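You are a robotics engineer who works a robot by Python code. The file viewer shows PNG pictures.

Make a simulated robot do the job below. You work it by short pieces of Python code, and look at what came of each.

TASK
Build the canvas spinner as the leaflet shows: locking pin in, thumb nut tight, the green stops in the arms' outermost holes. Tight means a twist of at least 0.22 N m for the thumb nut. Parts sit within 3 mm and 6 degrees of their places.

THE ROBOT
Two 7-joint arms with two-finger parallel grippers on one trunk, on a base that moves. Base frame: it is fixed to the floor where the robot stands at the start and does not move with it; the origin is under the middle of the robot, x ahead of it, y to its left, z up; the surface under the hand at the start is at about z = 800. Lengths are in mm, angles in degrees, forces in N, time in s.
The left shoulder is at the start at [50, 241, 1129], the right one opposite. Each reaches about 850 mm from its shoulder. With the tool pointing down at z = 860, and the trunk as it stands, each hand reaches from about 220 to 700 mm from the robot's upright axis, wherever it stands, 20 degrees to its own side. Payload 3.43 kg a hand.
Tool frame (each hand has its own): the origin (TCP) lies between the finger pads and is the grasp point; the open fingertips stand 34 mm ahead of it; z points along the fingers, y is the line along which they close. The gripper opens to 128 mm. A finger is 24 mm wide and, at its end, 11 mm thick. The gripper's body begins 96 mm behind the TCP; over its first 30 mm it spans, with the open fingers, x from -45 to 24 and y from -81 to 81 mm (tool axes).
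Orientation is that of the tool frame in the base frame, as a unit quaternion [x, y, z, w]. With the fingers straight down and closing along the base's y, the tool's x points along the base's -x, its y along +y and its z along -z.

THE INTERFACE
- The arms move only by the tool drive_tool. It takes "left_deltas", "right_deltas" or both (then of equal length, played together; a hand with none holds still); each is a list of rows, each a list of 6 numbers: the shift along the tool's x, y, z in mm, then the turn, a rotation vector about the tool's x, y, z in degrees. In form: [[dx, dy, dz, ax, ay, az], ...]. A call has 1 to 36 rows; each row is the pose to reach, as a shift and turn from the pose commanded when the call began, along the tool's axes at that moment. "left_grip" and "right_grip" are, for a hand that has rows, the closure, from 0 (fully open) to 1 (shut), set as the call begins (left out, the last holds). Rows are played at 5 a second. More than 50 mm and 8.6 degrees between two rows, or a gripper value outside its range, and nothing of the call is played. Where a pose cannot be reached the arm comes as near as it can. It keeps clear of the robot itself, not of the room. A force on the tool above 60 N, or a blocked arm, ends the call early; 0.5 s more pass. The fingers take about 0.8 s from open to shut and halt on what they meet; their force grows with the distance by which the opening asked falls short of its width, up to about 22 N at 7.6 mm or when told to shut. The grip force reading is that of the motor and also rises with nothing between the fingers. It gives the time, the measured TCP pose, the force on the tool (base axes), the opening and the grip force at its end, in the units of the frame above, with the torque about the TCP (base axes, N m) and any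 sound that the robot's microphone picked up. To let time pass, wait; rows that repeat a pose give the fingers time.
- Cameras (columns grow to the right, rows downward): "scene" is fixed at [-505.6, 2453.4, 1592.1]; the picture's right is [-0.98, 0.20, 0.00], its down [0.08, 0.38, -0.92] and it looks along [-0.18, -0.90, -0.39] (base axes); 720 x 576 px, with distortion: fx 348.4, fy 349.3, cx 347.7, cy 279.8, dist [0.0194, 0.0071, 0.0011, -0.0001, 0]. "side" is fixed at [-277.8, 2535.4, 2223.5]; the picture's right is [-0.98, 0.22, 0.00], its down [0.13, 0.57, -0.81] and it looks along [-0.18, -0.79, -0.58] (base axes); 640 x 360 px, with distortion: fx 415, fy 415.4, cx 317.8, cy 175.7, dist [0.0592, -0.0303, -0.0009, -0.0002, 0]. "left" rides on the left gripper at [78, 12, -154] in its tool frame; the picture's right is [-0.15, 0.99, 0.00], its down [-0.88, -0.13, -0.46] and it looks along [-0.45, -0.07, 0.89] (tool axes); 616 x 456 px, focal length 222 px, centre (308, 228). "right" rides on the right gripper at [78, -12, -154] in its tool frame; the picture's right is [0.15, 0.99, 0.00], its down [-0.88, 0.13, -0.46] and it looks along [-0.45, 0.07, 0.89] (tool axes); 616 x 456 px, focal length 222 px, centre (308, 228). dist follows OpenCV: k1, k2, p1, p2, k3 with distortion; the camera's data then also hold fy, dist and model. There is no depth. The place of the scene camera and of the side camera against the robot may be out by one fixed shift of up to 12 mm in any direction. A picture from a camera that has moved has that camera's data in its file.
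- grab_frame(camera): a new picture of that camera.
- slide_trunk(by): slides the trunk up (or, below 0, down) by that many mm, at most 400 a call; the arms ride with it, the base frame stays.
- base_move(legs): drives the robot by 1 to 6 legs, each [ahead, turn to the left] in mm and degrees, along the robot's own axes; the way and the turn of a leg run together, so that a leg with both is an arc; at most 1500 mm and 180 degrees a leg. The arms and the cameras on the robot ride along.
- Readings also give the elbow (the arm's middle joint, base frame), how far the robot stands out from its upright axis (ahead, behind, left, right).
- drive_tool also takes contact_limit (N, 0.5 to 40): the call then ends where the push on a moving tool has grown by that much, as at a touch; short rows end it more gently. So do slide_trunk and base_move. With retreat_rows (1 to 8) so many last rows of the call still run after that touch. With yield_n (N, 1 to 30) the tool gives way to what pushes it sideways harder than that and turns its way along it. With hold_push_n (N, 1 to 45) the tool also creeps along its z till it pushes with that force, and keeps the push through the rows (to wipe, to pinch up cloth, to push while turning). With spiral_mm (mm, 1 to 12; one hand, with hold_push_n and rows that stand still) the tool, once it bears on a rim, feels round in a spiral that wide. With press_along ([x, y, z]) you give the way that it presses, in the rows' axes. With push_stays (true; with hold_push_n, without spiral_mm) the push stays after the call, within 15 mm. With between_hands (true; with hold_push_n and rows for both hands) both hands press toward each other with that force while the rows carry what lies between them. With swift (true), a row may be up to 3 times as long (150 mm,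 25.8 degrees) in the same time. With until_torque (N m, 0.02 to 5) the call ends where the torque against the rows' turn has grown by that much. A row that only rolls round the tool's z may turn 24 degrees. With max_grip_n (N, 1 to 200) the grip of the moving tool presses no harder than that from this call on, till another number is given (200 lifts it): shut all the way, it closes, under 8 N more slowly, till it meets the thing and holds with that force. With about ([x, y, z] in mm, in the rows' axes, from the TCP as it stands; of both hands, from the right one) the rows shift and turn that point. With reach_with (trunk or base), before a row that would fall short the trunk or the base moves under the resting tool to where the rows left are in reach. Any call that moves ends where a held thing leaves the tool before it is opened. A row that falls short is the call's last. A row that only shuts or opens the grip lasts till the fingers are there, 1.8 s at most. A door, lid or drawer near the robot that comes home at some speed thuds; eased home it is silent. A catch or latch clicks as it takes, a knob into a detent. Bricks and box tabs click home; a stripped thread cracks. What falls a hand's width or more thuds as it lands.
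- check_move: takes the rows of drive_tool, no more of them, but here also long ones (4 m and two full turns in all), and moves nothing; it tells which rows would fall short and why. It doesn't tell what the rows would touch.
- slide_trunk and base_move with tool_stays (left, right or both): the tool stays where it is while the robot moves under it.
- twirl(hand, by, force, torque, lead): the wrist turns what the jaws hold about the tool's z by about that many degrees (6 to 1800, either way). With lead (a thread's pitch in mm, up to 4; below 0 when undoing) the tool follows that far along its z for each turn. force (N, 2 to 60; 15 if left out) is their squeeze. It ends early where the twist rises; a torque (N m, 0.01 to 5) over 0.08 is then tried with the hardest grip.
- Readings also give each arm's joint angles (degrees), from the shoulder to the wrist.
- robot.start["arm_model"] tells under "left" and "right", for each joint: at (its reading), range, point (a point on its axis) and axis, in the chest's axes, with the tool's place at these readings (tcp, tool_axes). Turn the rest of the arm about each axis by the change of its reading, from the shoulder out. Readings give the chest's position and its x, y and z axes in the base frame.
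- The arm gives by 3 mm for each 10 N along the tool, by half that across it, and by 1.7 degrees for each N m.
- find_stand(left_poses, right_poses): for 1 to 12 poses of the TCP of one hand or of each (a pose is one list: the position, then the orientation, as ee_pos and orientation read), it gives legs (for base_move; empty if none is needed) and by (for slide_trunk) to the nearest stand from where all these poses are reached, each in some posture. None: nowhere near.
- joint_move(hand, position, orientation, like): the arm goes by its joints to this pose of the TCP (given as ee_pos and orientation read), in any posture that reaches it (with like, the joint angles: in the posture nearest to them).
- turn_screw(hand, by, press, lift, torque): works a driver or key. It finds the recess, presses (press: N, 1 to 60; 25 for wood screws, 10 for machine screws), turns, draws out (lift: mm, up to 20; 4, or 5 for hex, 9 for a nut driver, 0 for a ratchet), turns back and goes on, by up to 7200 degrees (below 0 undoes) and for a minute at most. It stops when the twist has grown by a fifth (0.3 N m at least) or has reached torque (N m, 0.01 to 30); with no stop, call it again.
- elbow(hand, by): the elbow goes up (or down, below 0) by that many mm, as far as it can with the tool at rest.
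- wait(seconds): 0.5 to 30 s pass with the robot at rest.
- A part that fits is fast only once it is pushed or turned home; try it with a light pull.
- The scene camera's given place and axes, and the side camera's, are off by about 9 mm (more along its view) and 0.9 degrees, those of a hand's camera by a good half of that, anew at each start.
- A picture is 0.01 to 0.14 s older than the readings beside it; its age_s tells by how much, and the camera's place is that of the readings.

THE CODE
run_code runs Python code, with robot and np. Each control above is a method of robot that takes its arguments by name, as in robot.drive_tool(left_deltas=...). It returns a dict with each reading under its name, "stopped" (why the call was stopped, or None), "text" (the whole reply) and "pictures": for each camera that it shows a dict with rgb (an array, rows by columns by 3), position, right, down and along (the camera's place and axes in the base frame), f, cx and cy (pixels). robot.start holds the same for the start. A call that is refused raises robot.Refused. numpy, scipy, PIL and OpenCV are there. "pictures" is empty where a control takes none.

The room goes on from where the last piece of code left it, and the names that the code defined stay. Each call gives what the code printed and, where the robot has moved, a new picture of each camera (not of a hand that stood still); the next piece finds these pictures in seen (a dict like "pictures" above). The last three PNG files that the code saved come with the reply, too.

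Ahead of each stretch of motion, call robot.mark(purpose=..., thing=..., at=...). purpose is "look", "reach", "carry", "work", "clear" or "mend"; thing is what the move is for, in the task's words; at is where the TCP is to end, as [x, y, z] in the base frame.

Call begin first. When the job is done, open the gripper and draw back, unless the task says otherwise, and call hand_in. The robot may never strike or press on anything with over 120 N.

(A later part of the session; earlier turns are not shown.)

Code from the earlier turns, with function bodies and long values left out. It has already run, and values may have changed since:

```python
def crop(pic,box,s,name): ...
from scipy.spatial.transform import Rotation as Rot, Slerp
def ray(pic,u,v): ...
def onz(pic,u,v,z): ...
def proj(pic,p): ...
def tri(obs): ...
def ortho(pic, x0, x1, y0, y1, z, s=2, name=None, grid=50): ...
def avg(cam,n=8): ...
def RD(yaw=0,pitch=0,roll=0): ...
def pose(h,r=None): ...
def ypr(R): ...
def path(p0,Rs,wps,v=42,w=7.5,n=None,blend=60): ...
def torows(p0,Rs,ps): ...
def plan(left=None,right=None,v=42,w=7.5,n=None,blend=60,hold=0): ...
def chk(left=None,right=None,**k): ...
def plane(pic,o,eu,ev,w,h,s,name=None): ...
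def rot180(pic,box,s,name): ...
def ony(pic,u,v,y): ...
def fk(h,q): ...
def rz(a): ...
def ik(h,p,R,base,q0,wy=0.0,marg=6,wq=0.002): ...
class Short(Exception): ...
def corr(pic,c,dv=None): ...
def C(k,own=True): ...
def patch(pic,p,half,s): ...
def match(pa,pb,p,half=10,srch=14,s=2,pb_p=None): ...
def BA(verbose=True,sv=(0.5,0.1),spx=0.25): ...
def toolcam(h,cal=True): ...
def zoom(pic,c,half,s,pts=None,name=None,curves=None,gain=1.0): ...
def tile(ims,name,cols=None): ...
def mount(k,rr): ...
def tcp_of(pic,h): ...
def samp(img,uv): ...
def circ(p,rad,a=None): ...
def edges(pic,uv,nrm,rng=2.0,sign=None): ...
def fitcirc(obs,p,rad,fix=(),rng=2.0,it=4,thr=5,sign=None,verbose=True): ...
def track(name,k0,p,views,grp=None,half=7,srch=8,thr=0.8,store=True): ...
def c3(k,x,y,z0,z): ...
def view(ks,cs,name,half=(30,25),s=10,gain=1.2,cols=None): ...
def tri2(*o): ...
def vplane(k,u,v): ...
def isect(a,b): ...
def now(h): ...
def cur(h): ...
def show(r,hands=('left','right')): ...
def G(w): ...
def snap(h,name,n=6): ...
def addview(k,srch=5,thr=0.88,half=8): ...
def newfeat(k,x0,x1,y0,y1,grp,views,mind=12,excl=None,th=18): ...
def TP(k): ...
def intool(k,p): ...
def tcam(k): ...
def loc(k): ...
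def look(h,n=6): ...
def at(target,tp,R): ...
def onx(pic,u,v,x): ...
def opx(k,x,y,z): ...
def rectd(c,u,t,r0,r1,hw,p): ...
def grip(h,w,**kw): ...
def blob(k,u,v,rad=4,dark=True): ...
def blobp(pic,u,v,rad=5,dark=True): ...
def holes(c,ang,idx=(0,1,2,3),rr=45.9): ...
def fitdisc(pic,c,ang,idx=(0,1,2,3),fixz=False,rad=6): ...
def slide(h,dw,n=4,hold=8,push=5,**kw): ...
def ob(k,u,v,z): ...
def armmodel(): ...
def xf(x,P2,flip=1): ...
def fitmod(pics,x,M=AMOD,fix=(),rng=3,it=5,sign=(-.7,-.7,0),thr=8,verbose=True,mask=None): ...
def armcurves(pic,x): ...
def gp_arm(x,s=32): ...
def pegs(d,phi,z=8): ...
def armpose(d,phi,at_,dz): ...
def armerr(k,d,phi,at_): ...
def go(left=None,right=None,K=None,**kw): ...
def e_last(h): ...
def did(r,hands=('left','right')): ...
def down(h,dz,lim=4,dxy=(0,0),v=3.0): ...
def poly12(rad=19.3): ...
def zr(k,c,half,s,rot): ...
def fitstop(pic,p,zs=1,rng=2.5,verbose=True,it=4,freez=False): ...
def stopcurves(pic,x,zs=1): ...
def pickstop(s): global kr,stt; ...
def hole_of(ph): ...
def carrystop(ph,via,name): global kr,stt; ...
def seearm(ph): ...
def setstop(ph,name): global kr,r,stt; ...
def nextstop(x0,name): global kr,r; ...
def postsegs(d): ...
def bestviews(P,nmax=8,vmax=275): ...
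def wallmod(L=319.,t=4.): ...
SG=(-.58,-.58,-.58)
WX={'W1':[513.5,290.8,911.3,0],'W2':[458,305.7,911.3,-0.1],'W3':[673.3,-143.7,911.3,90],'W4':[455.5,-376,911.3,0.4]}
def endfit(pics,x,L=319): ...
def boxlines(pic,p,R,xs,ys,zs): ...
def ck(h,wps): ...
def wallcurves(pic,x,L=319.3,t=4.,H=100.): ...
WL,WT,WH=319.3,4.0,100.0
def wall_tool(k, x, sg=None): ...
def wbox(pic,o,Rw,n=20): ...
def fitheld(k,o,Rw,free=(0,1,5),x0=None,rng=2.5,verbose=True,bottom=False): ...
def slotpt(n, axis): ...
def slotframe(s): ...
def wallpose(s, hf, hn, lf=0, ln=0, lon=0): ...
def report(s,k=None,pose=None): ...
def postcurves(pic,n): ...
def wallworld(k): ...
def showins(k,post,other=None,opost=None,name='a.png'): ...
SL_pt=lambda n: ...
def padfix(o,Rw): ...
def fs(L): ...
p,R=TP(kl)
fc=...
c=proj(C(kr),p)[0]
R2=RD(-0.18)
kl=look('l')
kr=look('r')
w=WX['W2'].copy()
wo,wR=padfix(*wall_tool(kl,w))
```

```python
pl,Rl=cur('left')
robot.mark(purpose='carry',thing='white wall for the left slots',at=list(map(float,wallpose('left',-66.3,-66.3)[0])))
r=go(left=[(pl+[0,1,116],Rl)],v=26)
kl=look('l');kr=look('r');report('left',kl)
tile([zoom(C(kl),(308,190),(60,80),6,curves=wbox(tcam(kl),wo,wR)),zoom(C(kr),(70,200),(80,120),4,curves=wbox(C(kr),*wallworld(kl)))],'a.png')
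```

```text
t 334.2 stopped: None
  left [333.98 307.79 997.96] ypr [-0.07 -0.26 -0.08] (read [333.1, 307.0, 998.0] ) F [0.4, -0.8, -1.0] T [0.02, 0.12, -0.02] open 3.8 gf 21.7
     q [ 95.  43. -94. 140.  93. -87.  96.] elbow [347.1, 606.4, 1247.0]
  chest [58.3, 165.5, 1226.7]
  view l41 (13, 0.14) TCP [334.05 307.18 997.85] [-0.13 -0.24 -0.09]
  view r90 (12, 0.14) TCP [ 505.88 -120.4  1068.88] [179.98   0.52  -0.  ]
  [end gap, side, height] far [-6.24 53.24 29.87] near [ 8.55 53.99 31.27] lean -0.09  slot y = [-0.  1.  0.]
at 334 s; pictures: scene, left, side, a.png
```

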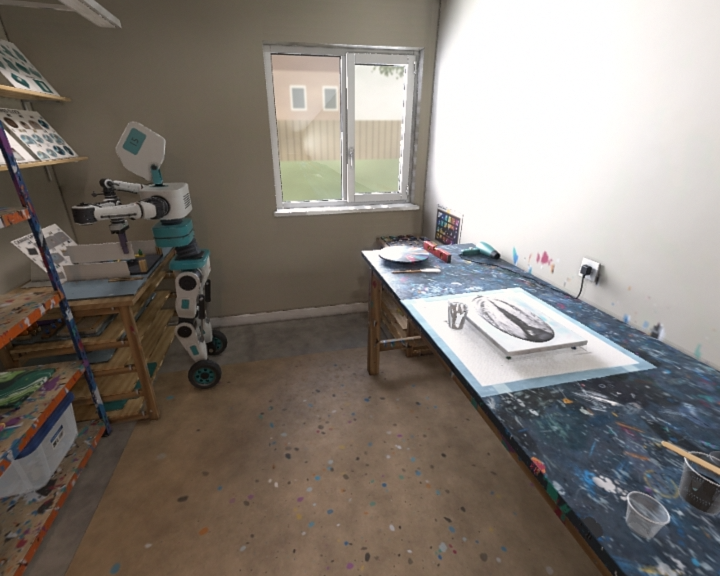

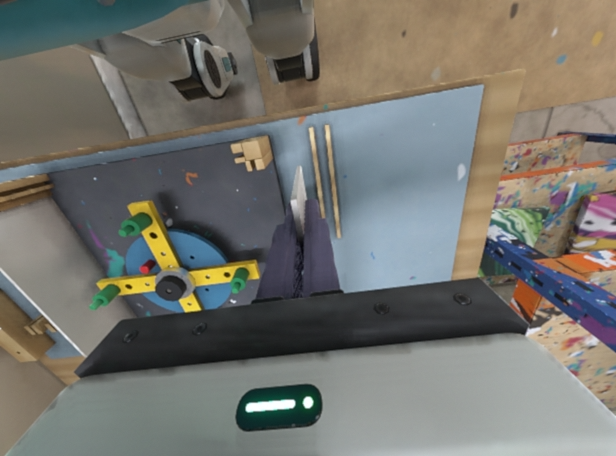

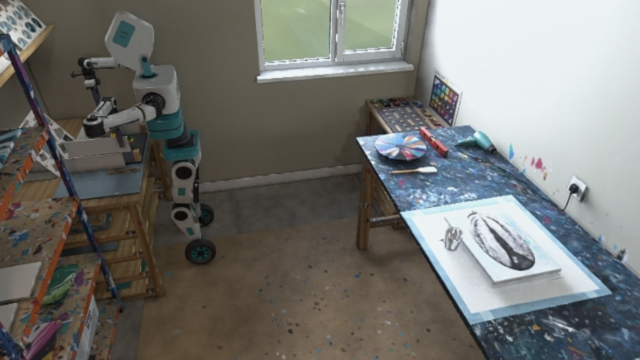

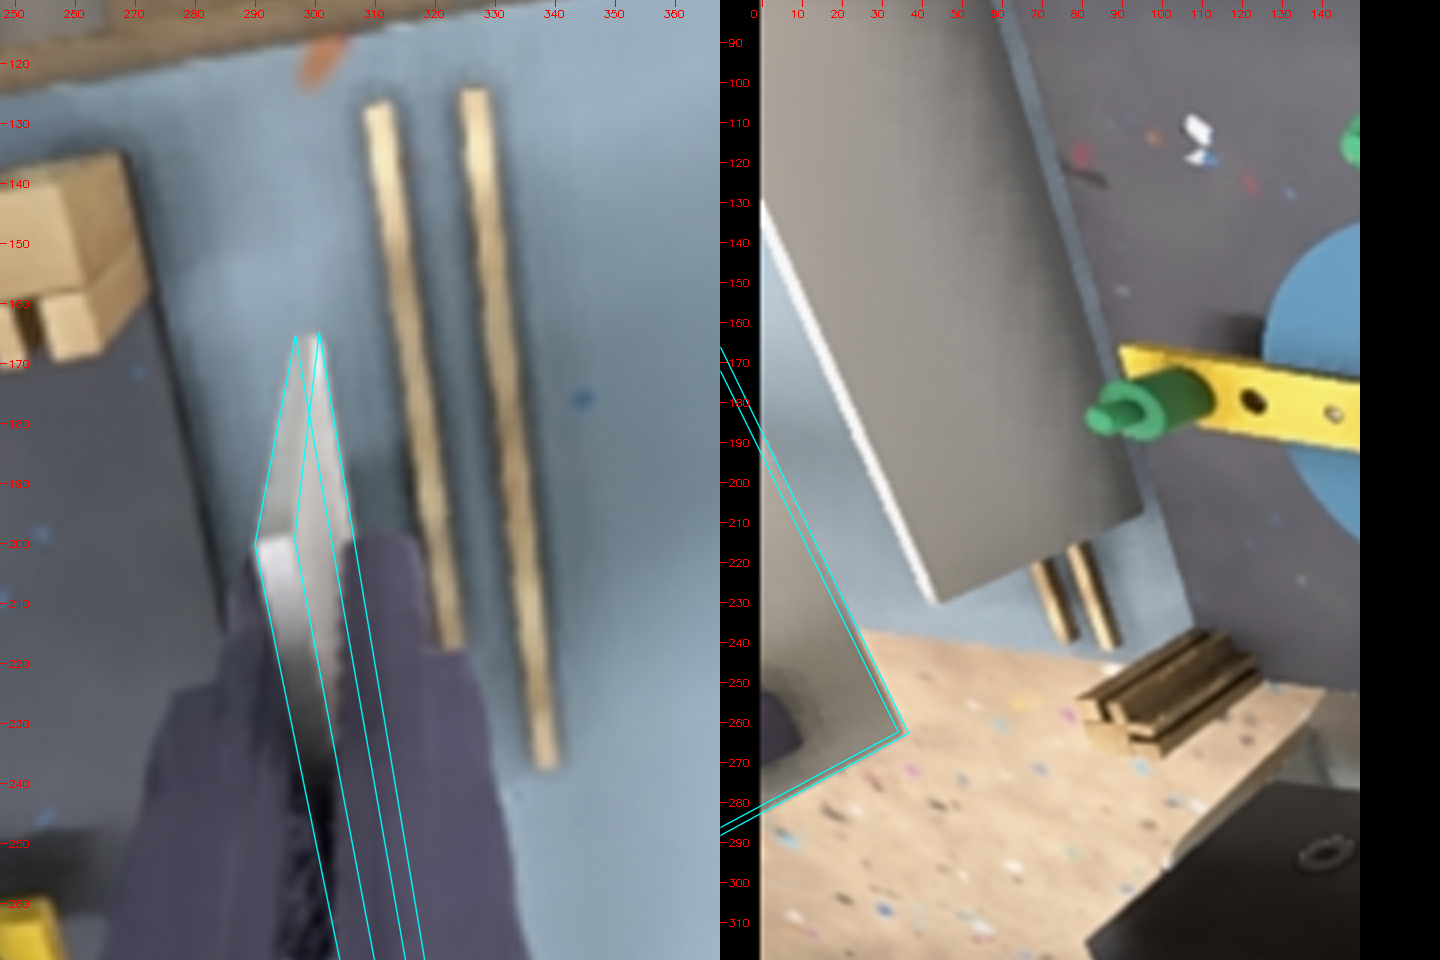

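```python
r=go(left=[wallpose('left',29,32,lf=8,ln=8),wallpose('left',5,12)],v=13,blend=14)
kl=look('l');kr=look('r');e=report('left',kl)
showins(kl,'FL',kr,'BL')
```

```text
t 336.3 stopped: None
  left [327.98 252.35 977.24] ypr [-0.08 -1.07 -0.31] (read [327.4, 252.0, 977.8] ) F [-0.5, 0.1, -1.2] T [-0.01, 0.1, 0.05] open 3.8 gf 21.8
     q [ 92.  30. -95. 135.  89. -85. 104.] elbow [386.6, 552.4, 1235.3]
  chest [58.3, 165.5, 1226.7]
  view l42 (11, 0.09) TCP [327.61 252.64 977.35] [-0.12 -1.09 -0.32]
  view r91 (12, 0.16) TCP [ 506.01 -120.3  1069.11] [179.98   0.51   0.  ]
  [end gap, side, height] far [ 1.29 -1.51  5.21] near [ 1.07 -0.84 11.31] lean -0.31  slot y = [-0.  1.  0.]
at 336 s; pictures: scene, left, side, a.png
```

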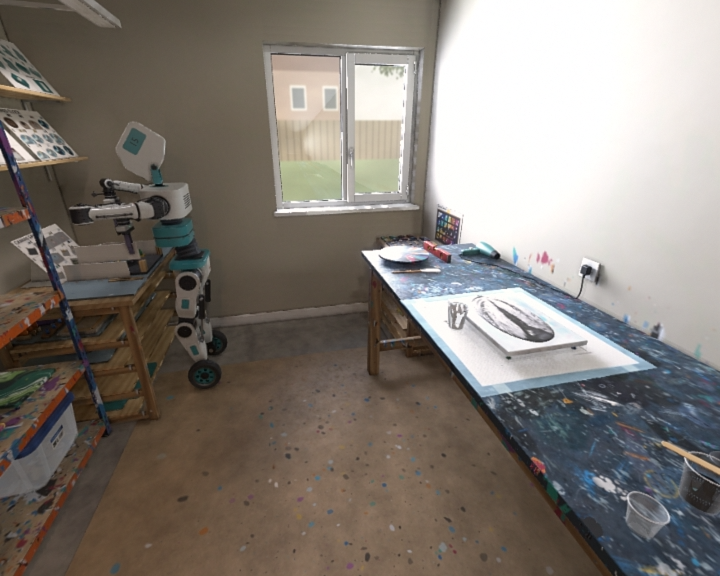

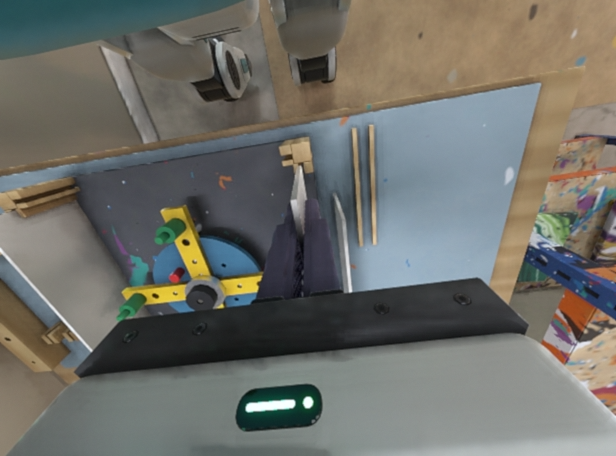

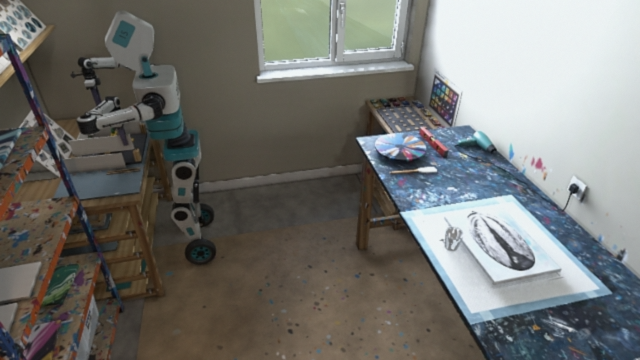

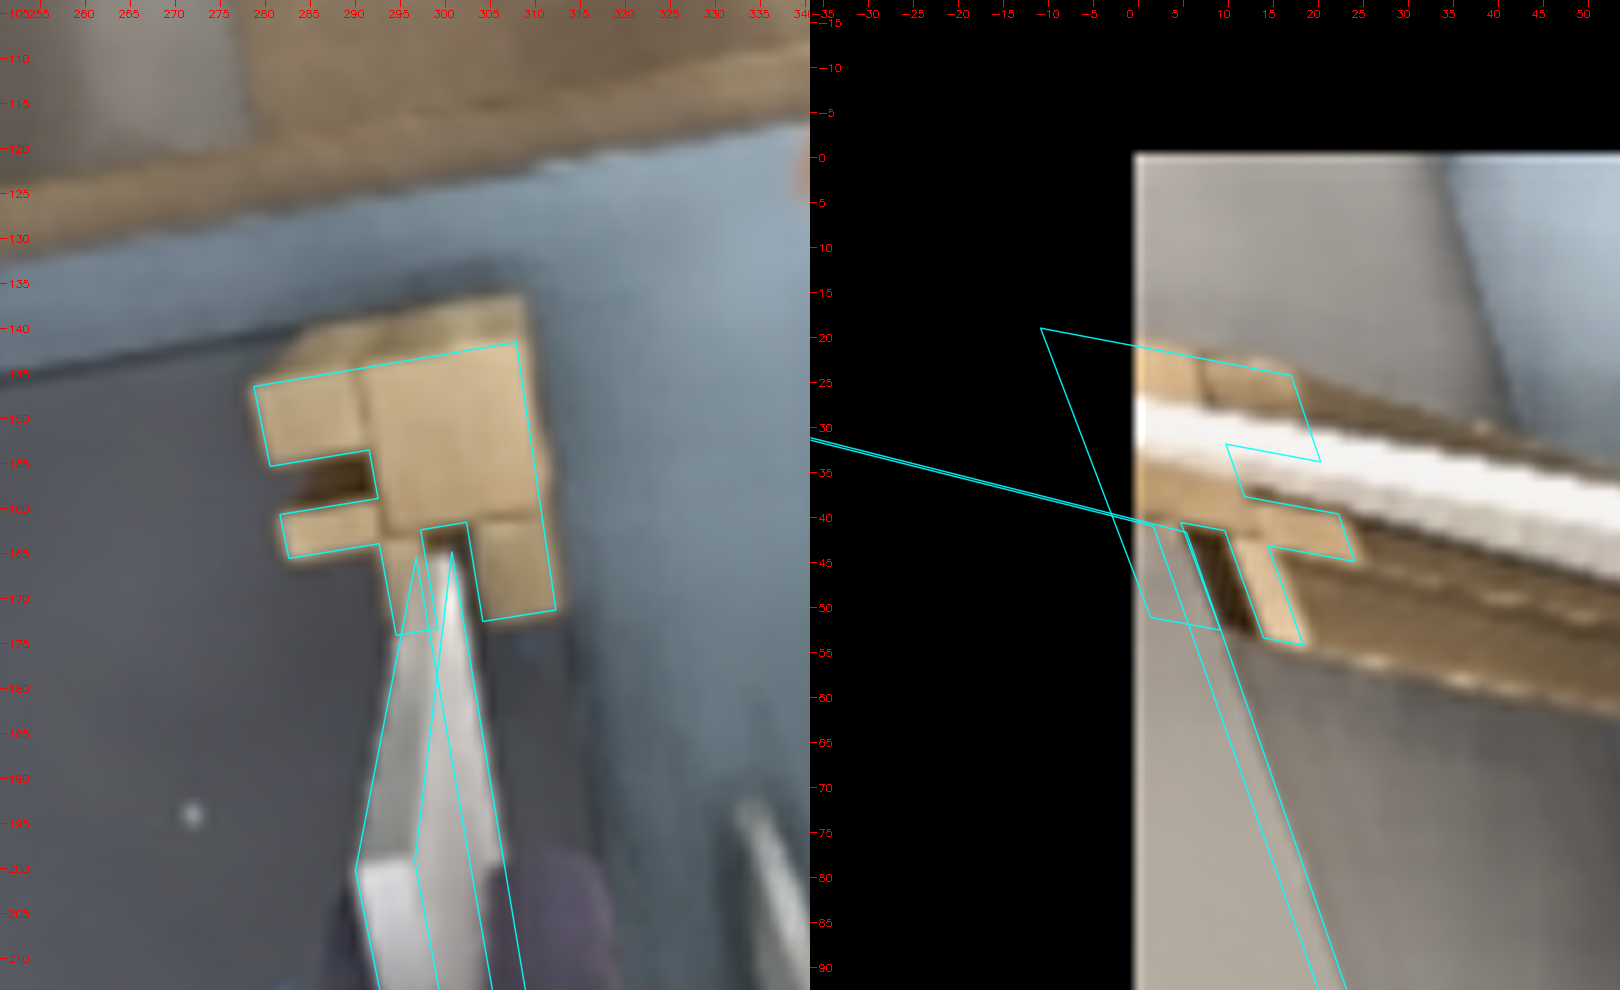

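```python
robot.mark(purpose='work',thing='white wall for the left slots',at=list(map(float,wallpose('left',-66.3,-66.3)[0])))
r=go(left=[wallpose('left',2.5,9.5,lf=.2),wallpose('left',-4,3,lf=.2)],v=2.5,blend=0,contact_limit=3,comp=False)
kl=look('l');kr=look('r');e=report('left',kl)
showins(kl,'FL',kr,'BL')
```

```text
t 337.7 stopped: None
  left [327.44 252.34 969.37] ypr [-0.06 -1.13  0.15] (read [327.3, 252.7, 970.4] ) F [0.4, -0.1, -0.9] T [0.0, 0.11, -0.01] open 3.8 gf 21.7
     q [ 91.  30. -96. 134.  88. -85. 104.] elbow [389.6, 547.7, 1234.8]
  chest [58.4, 165.5, 1226.7]
  view l43 (12, 0.13) TCP [327.6  252.91 969.53] [-0.03 -1.09  0.2 ]
  view r92 (12, 0.14) TCP [ 506.02 -120.38 1069.03] [179.97   0.51  -0.01]
  [end gap, side, height] far [ 1.3  -0.19 -2.61] near [1.06 0.02 3.49] lean 0.20  slot y = [-0.  1.  0.]
at 338 s; pictures: scene, left, side, a.png
```

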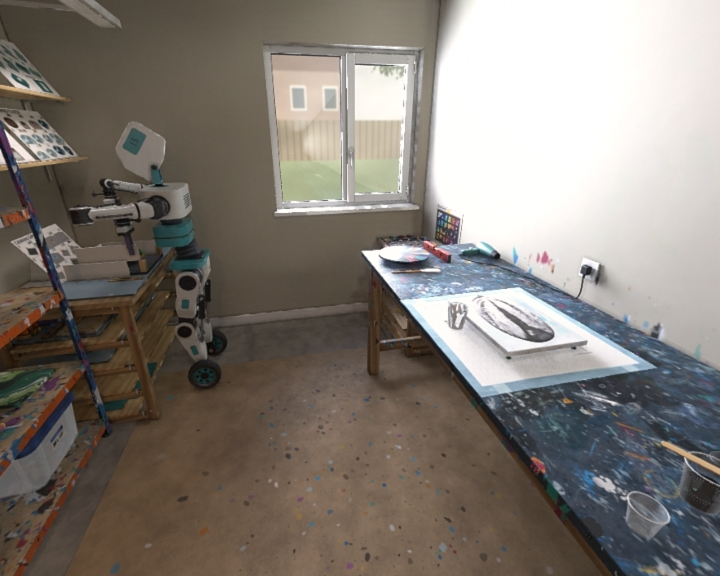

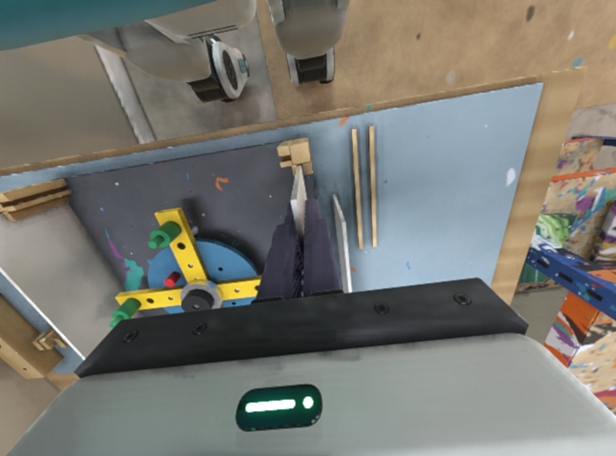

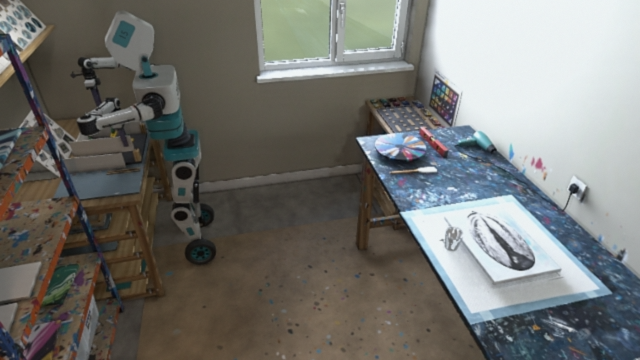

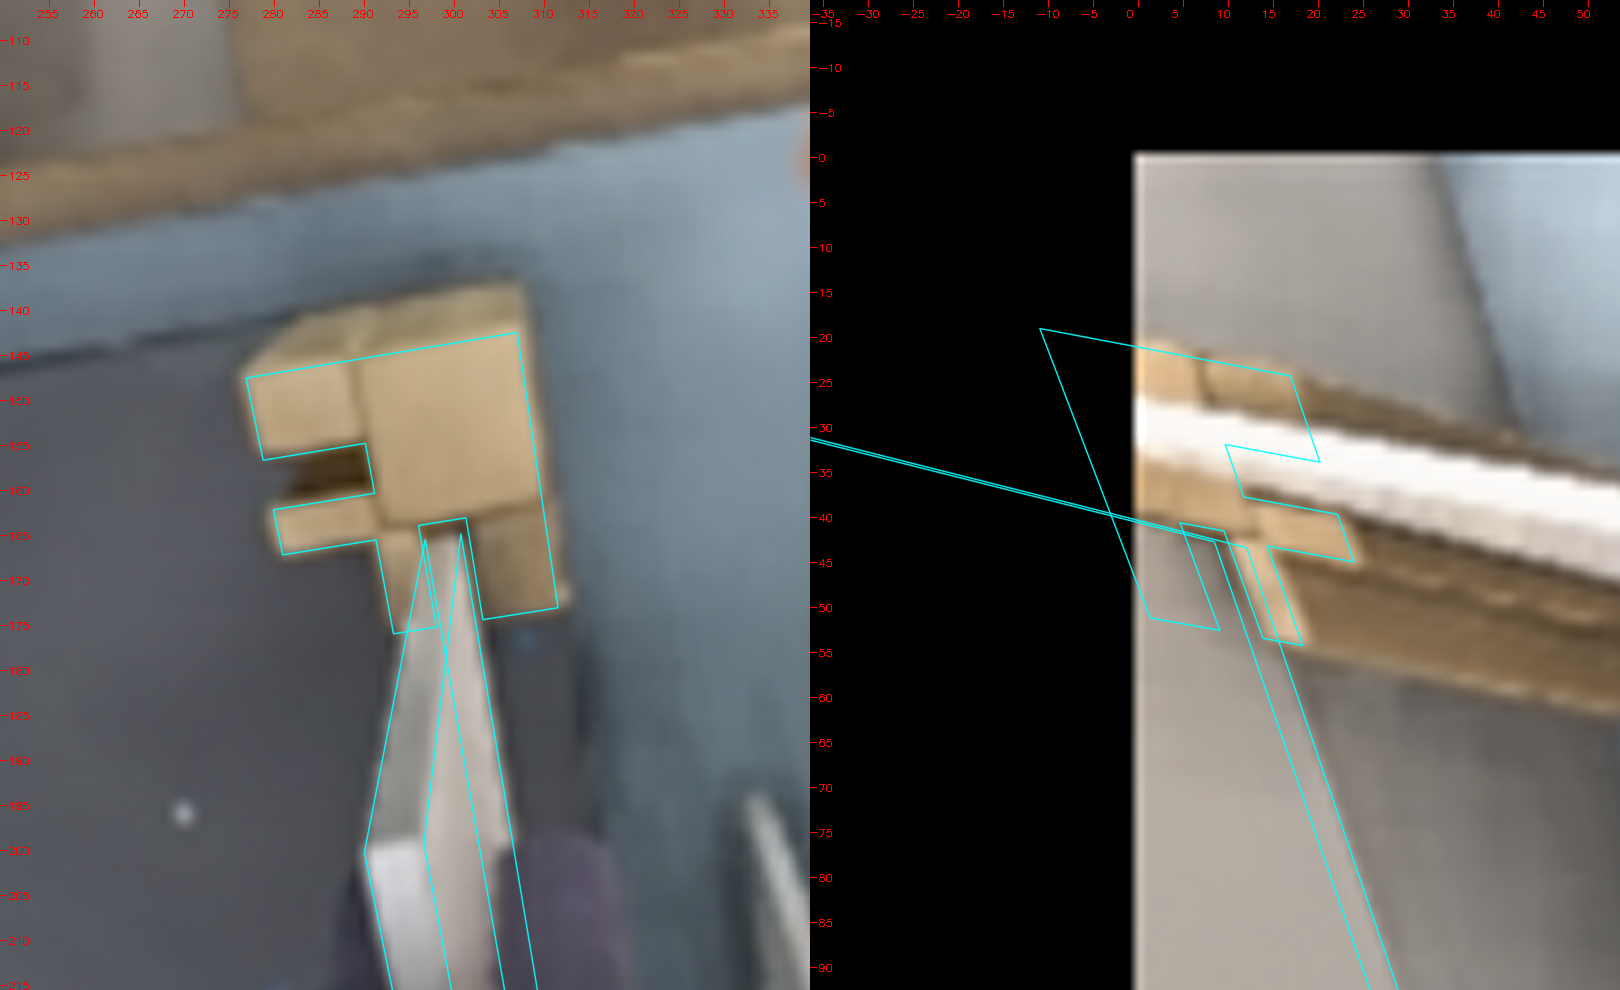

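```python
r=go(left=[wallpose('left',-9,-4)],v=2.2,blend=0,contact_limit=3,comp=False)
kl=look('l');e=report('left',kl)
if not r['stopped'] and e['near'][2]<-2 and e['far'][2]<-4 and r['left_ft_force'][2]<1:
    r=go(left=[wallpose('left',-24,-24),wallpose('left',-67.2,-67.2)],v=5,blend=5,contact_limit=5,comp=False)
    kl=look('l');e=report('left',kl)
kr=look('r');showins(kl,'FL',kr,'BL')
```

```text
t 339.4 stopped: None
  left [326.71 254.14 961.95] ypr [ 0.02 -0.85  0.08] (read [325.1, 252.4, 963.2] ) F [0.2, 0.2, -1.6] T [0.03, 0.13, 0.04] open 3.8 gf 22.4
     q [ 92.  30. -98. 135.  87. -84. 105.] elbow [388.2, 547.5, 1229.1]
  chest [59.8, 165.6, 1224.8]
  view l44 (13, 0.13) TCP [326.7  253.32 962.07] [-0.04 -0.85 -0.01]
  [end gap, side, height] far [ 1.89 -0.06 -8.9 ] near [ 0.45  0.17 -4.12] lean -0.01  slot y = [-0.  1.  0.]
t 342.9 stopped: None
  left [326.51 252.94 900.4 ] ypr [ 0.02 -0.07  0.  ] (read [326.8, 251.7, 900.4] ) F [-0.3, 0.0, -2.2] T [-0.02, -0.04, 0.01] open 3.8 gf 22.4
     q [  84.   29. -105.  133.   74.  -80.  105.] elbow [389.5, 542.4, 1190.2]
  chest [59.9, 165.6, 1224.8]
  view l45 (11, 0.1) TCP [326.83 253.   900.38] [ 0.07 -0.03  0.05]
  [end gap, side, height] far [  0.72   0.19 -66.57] near [  1.58  -0.14 -66.33] lean 0.05  slot y = [-0.  1.  0.]
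  view r93 (12, 0.15) TCP [ 506.02 -120.39 1069.03] [179.98   0.51  -0.01]
at 343 s; pictures: scene, left, side, a.png
```

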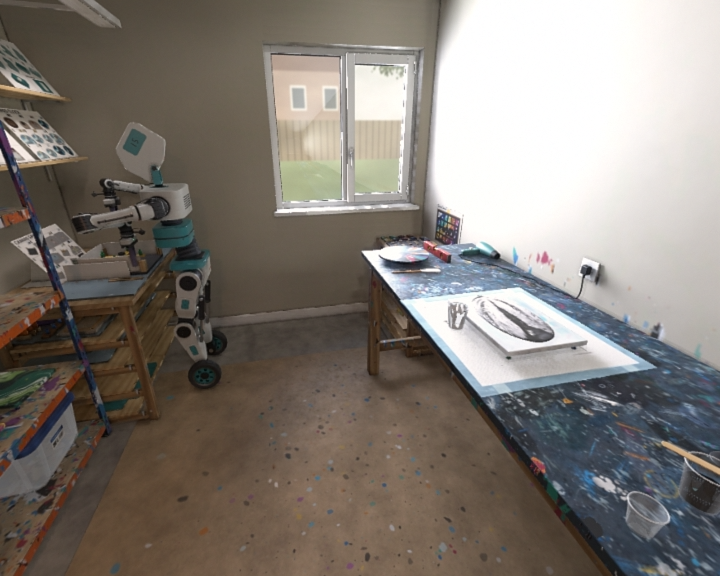

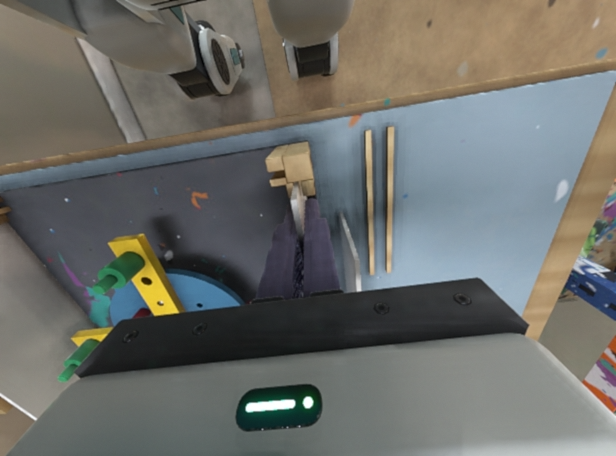

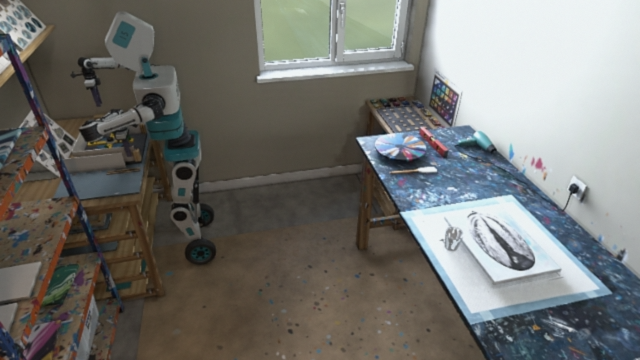

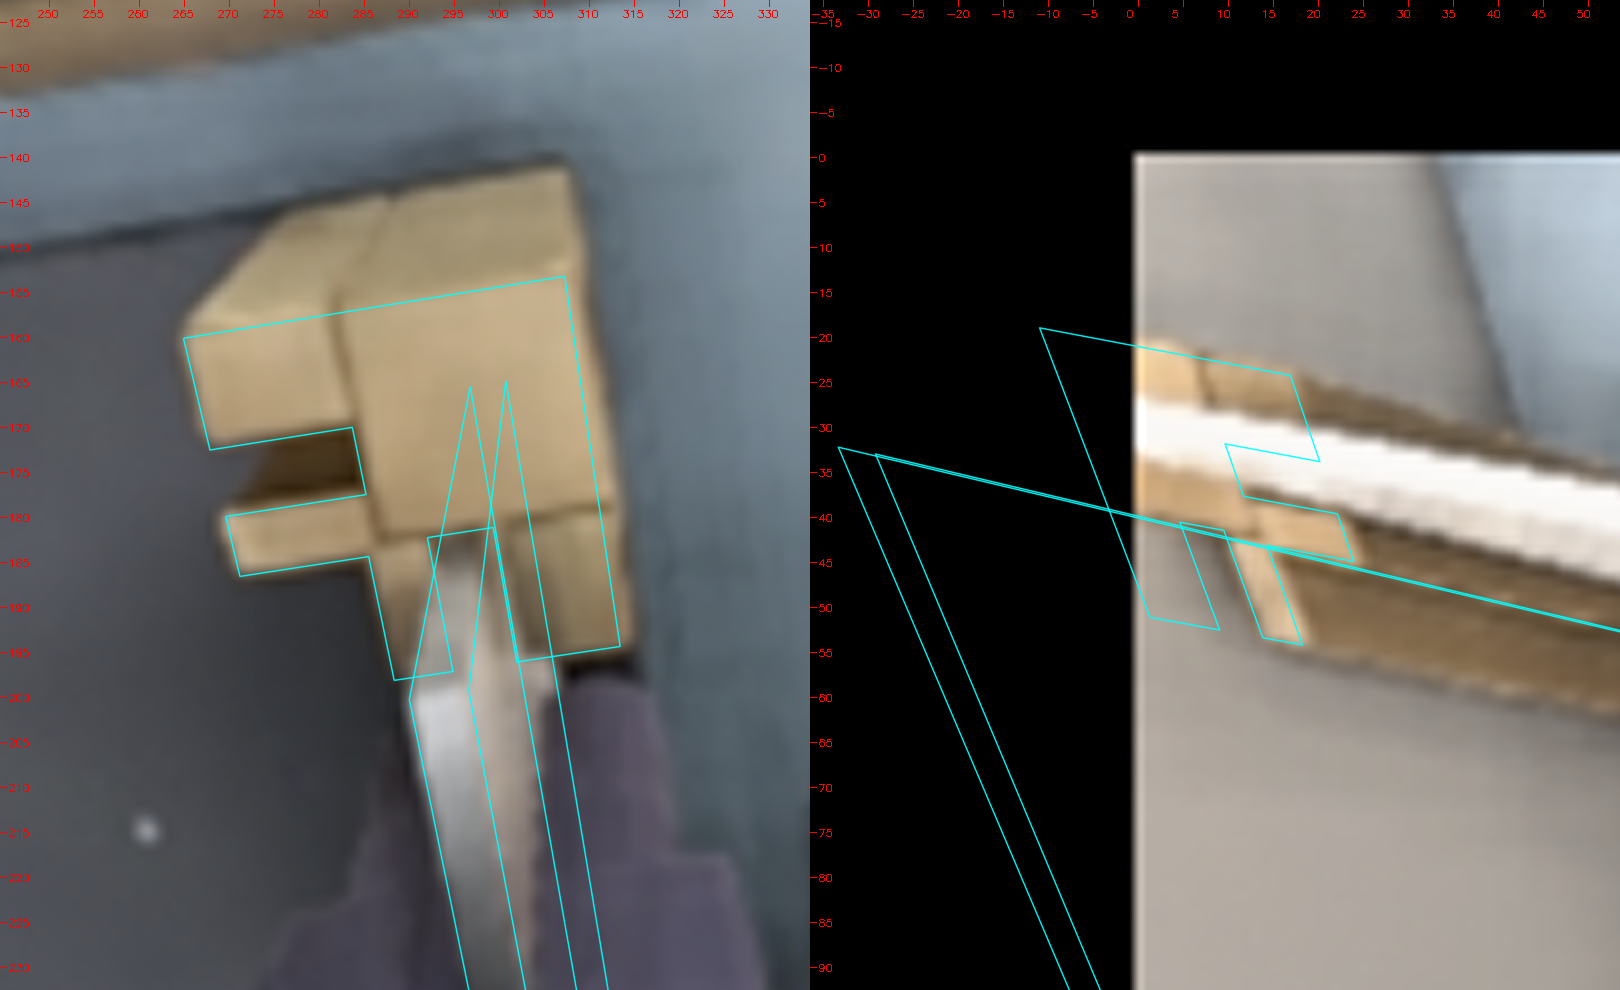

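```python
pl,Rl=cur('left');R1=RD(0.05)
robot.mark(purpose='reach',thing='white wall for the front slots',at=[477.5,290.6,894])
r=go(left=[(pl+[0,0,88],Rl),([477.5,290.6,975],R1)],pre=1,left_grip=G(17),blend=36,v=34)
kl=look('l')
w=fitmod([C(kl)],WX['W1'],M=wallmod(319.3),sign=SG,rng=2.5,fix='z');print(endfit([(kl,C(kl))],w),intool(kl,w[:3]))
zoom(C(kl),(308,170),(160,170),4,curves=wallcurves(C(kl),w),name='a.png');
```

```text
t 346.0 stopped: None
  left [478.95 290.37 974.1 ] ypr [-0.08 -0.16 -0.08] (read [477.2, 290.3, 974.8] ) F [0.2, -0.2, -0.1] T [-0.01, -0.02, 0.02] open 16.5 gf 0.1
     q [ 92.  35. -96. 109.  91. -86.  73.] elbow [371.7, 566.7, 1233.5]
  chest [59.8, 165.6, 1225.1]
  view l46 (12, 0.1) TCP [478.71 290.57 973.96] [-0.02 -0.22 -0.03]
model [513.71 290.38 911.31  -0.14] n 60 med 0.1
[[], [('l46', 159.67, 1.6)]] [-35.2  -0.1  62.5]
at 346 s; pictures: scene, left, side, a.png
```

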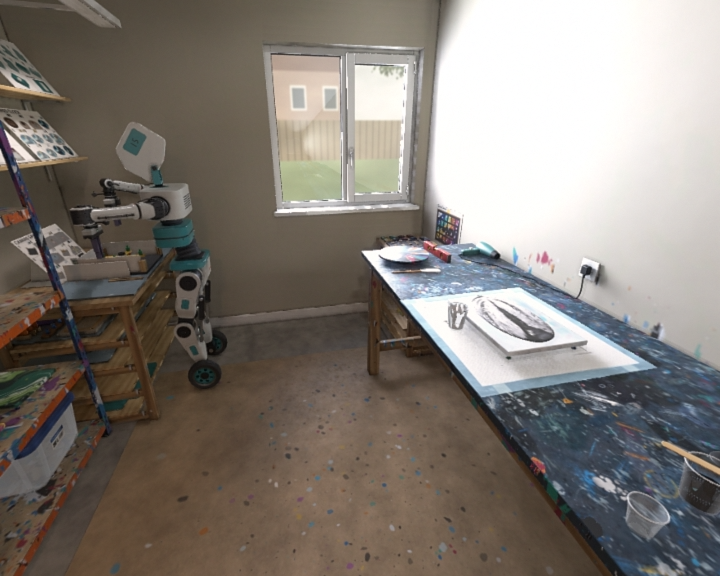

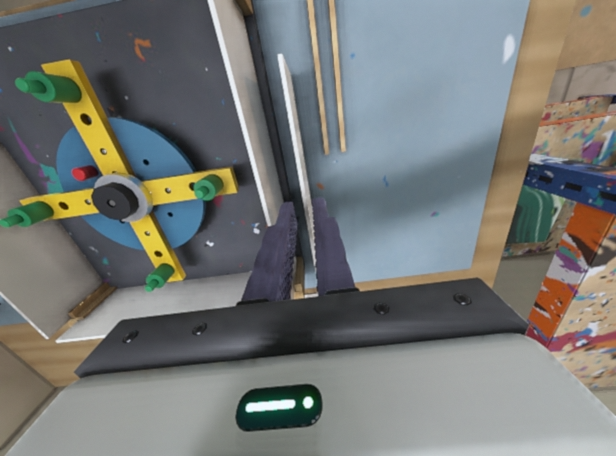

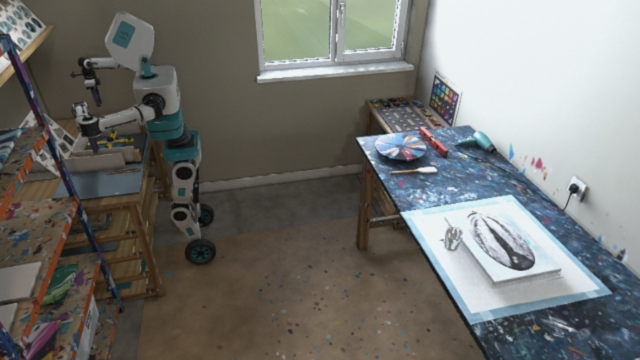

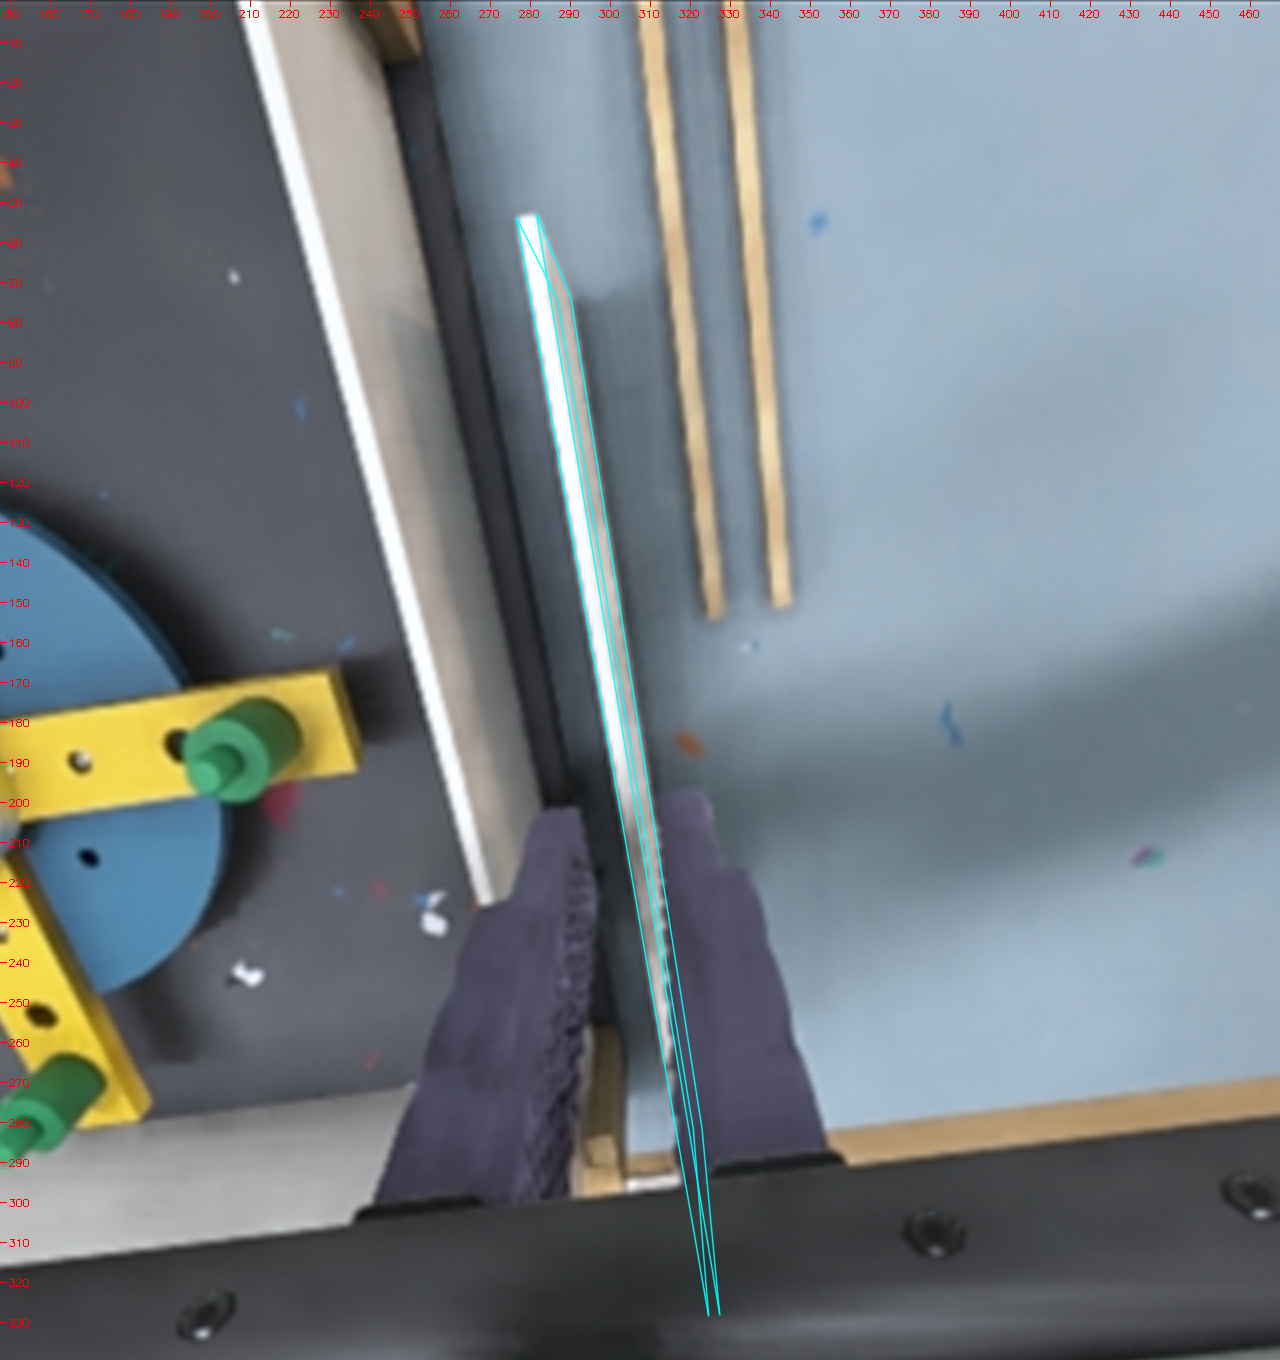

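```python
R1=RD(-0.03)
r=go(left=[([477.8,290.5,894.5],R1)],v=17)
kl=look('l')
w=fitmod([C(kl)],WX['W1'],M=wallmod(319.3),sign=SG,rng=2.5,fix='z');q=intool(kl,w[:3]);print(q)
assert abs(q[1])<2.2
r=grip('left',0)
kl=look('l')
o1,Rw1=padfix(*wall_tool(kl,w));print(o1,np.degrees(Rot.from_matrix(Rw1).as_rotvec()))
wo,wR=padfix(*fitheld(kl,o1,Rw1))
fitheld(kl,wo,wR,free=(0,1,3,5),bottom=True,rng=1.5)
zoom(C(kl),(300,150),(100,150),5,curves=wbox(tcam(kl),wo,wR),name='a.png');
```

```text
t 347.8 stopped: None
  left [479.01 290.06 893.89] ypr [ 0.09 -0.08  0.01] (read [478.1, 291.4, 894.7] ) F [0.3, -0.2, 0.1] T [-0.02, 0.01, 0.0] open 16.5 gf 0.0
     q [  85.   34. -101.  106.   82.  -78.   73.] elbow [371.7, 563.7, 1195.7]
  chest [59.7, 166.4, 1223.1]
  view l47 (6, 0.11) TCP [478.22 290.71 893.97] [ 0.01 -0.19  0.08]
model [513.77 290.52 911.31  -0.03] n 45 med 0.11
[-35.5  -0.2 -17.5]
t 348.6 stopped: None
  left [478.95 290.14 893.91] ypr [ 0.12 -0.07 -0.01] (read [478.1, 291.5, 894.7] ) F [1.0, 0.0, 0.0] T [-0.01, 0.0, 0.0] open 3.6 gf 22.5
     q [  85.   34. -101.  106.   82.  -78.   73.] elbow [371.7, 563.7, 1195.7]
  chest [59.7, 166.4, 1223.1]
  view l48 (5, 0.1) TCP [478.16 290.85 893.94] [ 0.05 -0.16  0.06]
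[-35.6   0.  -17.5] [ 0.  -0.2  0. ]
held d [ 0.07 -0.23  0.    0.    0.    0.09] n 89 med 0.1 o [-35.49  -0.29 -17.47] rv [ 0.   -0.16  0.09]
held d [-0.   -0.19  0.   -0.01  0.    0.06] n 129 med 0.1 o [-35.49  -0.23 -17.47] rv [-0.01 -0.16  0.06]
at 349 s; pictures: scene, left, side, a.png
```

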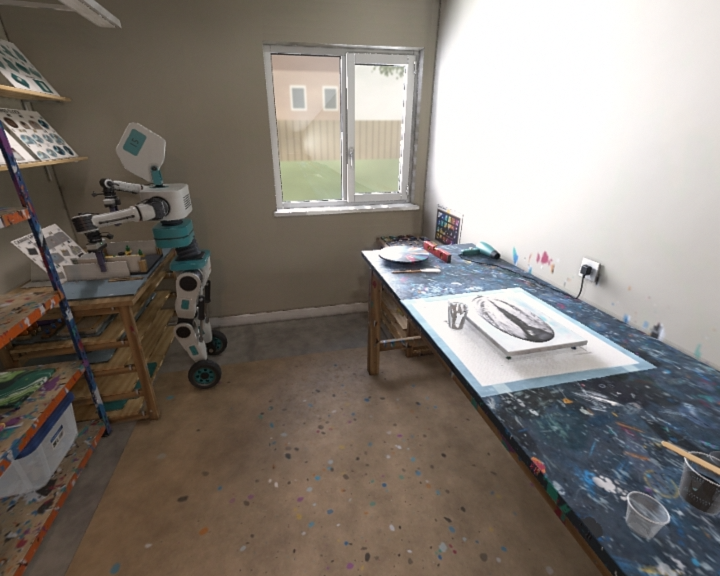

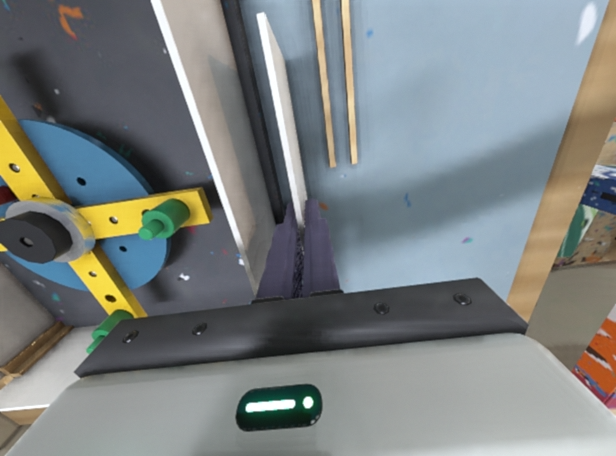

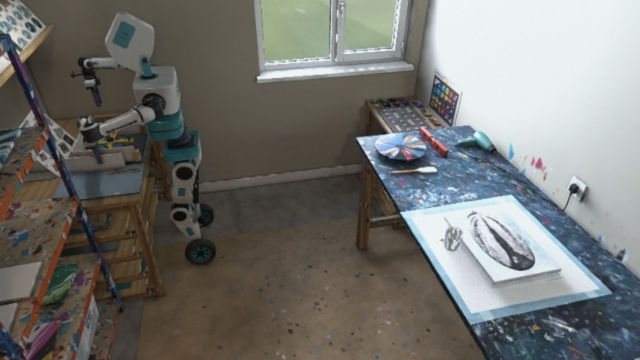

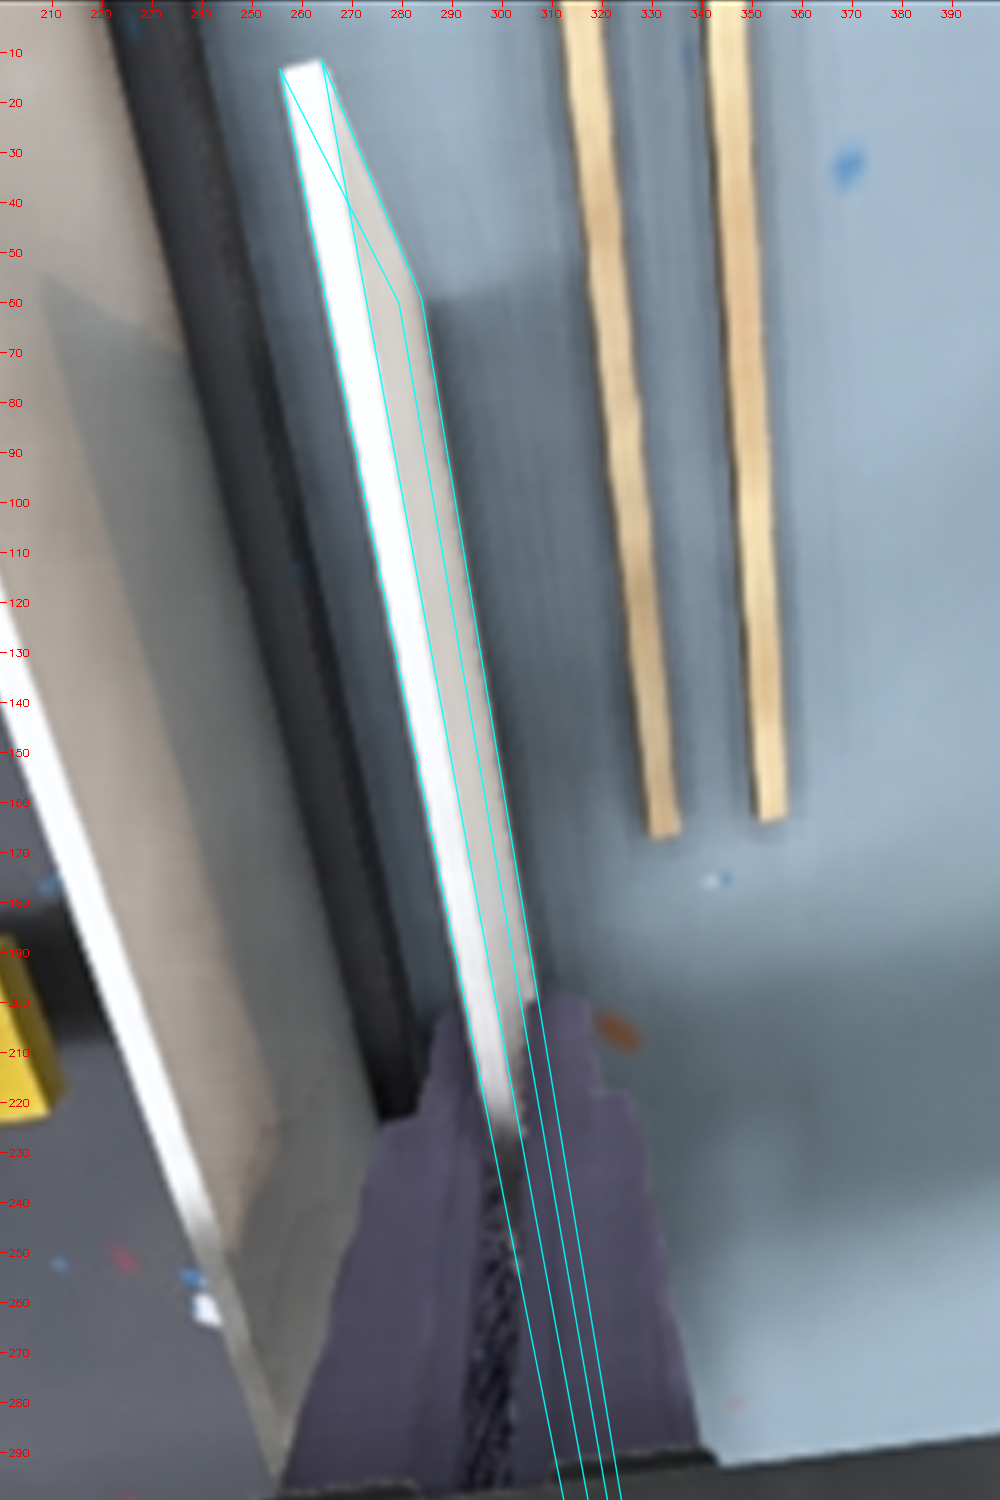

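```python
p,R=wallpose('front',5,11);print(p,ypr(R))
pl,Rl=cur('left')
robot.mark(purpose='carry',thing='white wall for the front slots',at=list(map(float,wallpose('front',-66.3,-66.3)[0])))
wps=[(pl+[0,0,146],Rl),([335,128,1036],R),(p+[5,0,34],R),(p,R)]
ps=plan(left=wps,v=30,w=6.5,blend=30)['left']
for a,b in ps:
    E=[a+b@(wo+wR@np.array([s*WL/2,0,WH])) for s in(-1,1)];print(np.round(a),np.round(E[0]),np.round(E[1]))
r=go(left=wps,v=30,w=6.5,blend=30)
kl=look('l');wo,wR=padfix(*fitheld(kl,wo,wR));e=report('front',kl)
kr=look('r');showins(kl,'FL',kr,'FR')
```

```text
[282.4 119.6 987.5] [-90.1  -1.2   0. ]
[478. 291. 900.] [673. 291. 817.] [354. 291. 817.]
[478. 291. 918.] [673. 291. 835.] [354. 291. 835.]
[478. 291. 947.] [673. 291. 864.] [354. 291. 864.]
[478. 291. 977.] [673. 291. 894.] [354. 291. 894.]
[ 478.  291. 1007.] [673. 291. 924.] [354. 291. 924.]
[ 477.  290. 1034.] [672. 288. 952.] [353. 291. 952.]
[ 469.  280. 1040.] [663. 261. 957.] [345. 293. 957.]
[ 459.  269. 1039.] [649. 227. 956.] [337. 295. 957.]
[ 448.  257. 1039.] [633. 194. 956.] [331. 297. 957.]
[ 438.  245. 1039.] [614. 162. 955.] [325. 299. 957.]
[ 428.  233. 1039.] [593. 131. 955.] [322. 299. 957.]
[ 417.  221. 1038.] [570. 101. 954.] [320. 299. 957.]
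[ 407.  210. 1038.] [545.  73. 953.] [319. 298. 957.]
[ 397.  198. 1038.] [518.  46. 953.] [319. 296. 956.]
[ 386.  186. 1037.] [490.  22. 952.] [320. 292. 956.]
[ 376.  174. 1037.] [460.  -0. 952.] [322. 288. 956.]
[ 365.  163. 1037.] [429. -20. 951.] [325. 281. 956.]
[ 355.  151. 1037.] [398. -38. 951.] [328. 273. 956.]
[ 345.  139. 1036.] [365. -53. 950.] [332. 264. 956.]
[ 332.  128. 1035.] [334. -65. 948.] [330. 254. 954.]
[ 305.  123. 1027.] [305. -71. 941.] [305. 248. 947.]
[ 286.  120. 1011.] [286. -74. 925.] [287. 245. 931.]
[283. 120. 994.] [283. -74. 907.] [284. 245. 913.]
[282. 120. 987.] [282. -74. 901.] [283. 245. 907.]
t 353.7 stopped: None
  left [280.99 119.74 986.75] ypr [-89.93  -1.2    0.26] (read [278.6, 121.2, 988.0] ) F [-0.3, -0.6, -1.4] T [0.06, 0.05, -0.01] open 3.6 gf 22.0
     q [ 93.  -1. -92. 120.  92. -88.  31.] elbow [419.1, 380.7, 1241.6]
  chest [59.5, 166.1, 1228.1]
  view l49 (17, 0.15) TCP [280.48 120.85 987.51] [-89.91  -1.26   0.15]
held d [-0.02  0.08  0.    0.    0.   -0.12] n 82 med 0.3 o [-35.51   0.15 -17.47] rv [-0.   -0.16 -0.12]
  [end gap, side, height] far [ 2.37 -1.14  4.97] near [-0.23 -2.14 11.07] lean 0.15  slot y = [ 1. -0.  0.]
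  view r94 (12, 0.13) TCP [ 505.97 -120.27 1069.06] [179.99   0.49  -0.  ]
at 354 s; pictures: scene, left, side, a.png
```

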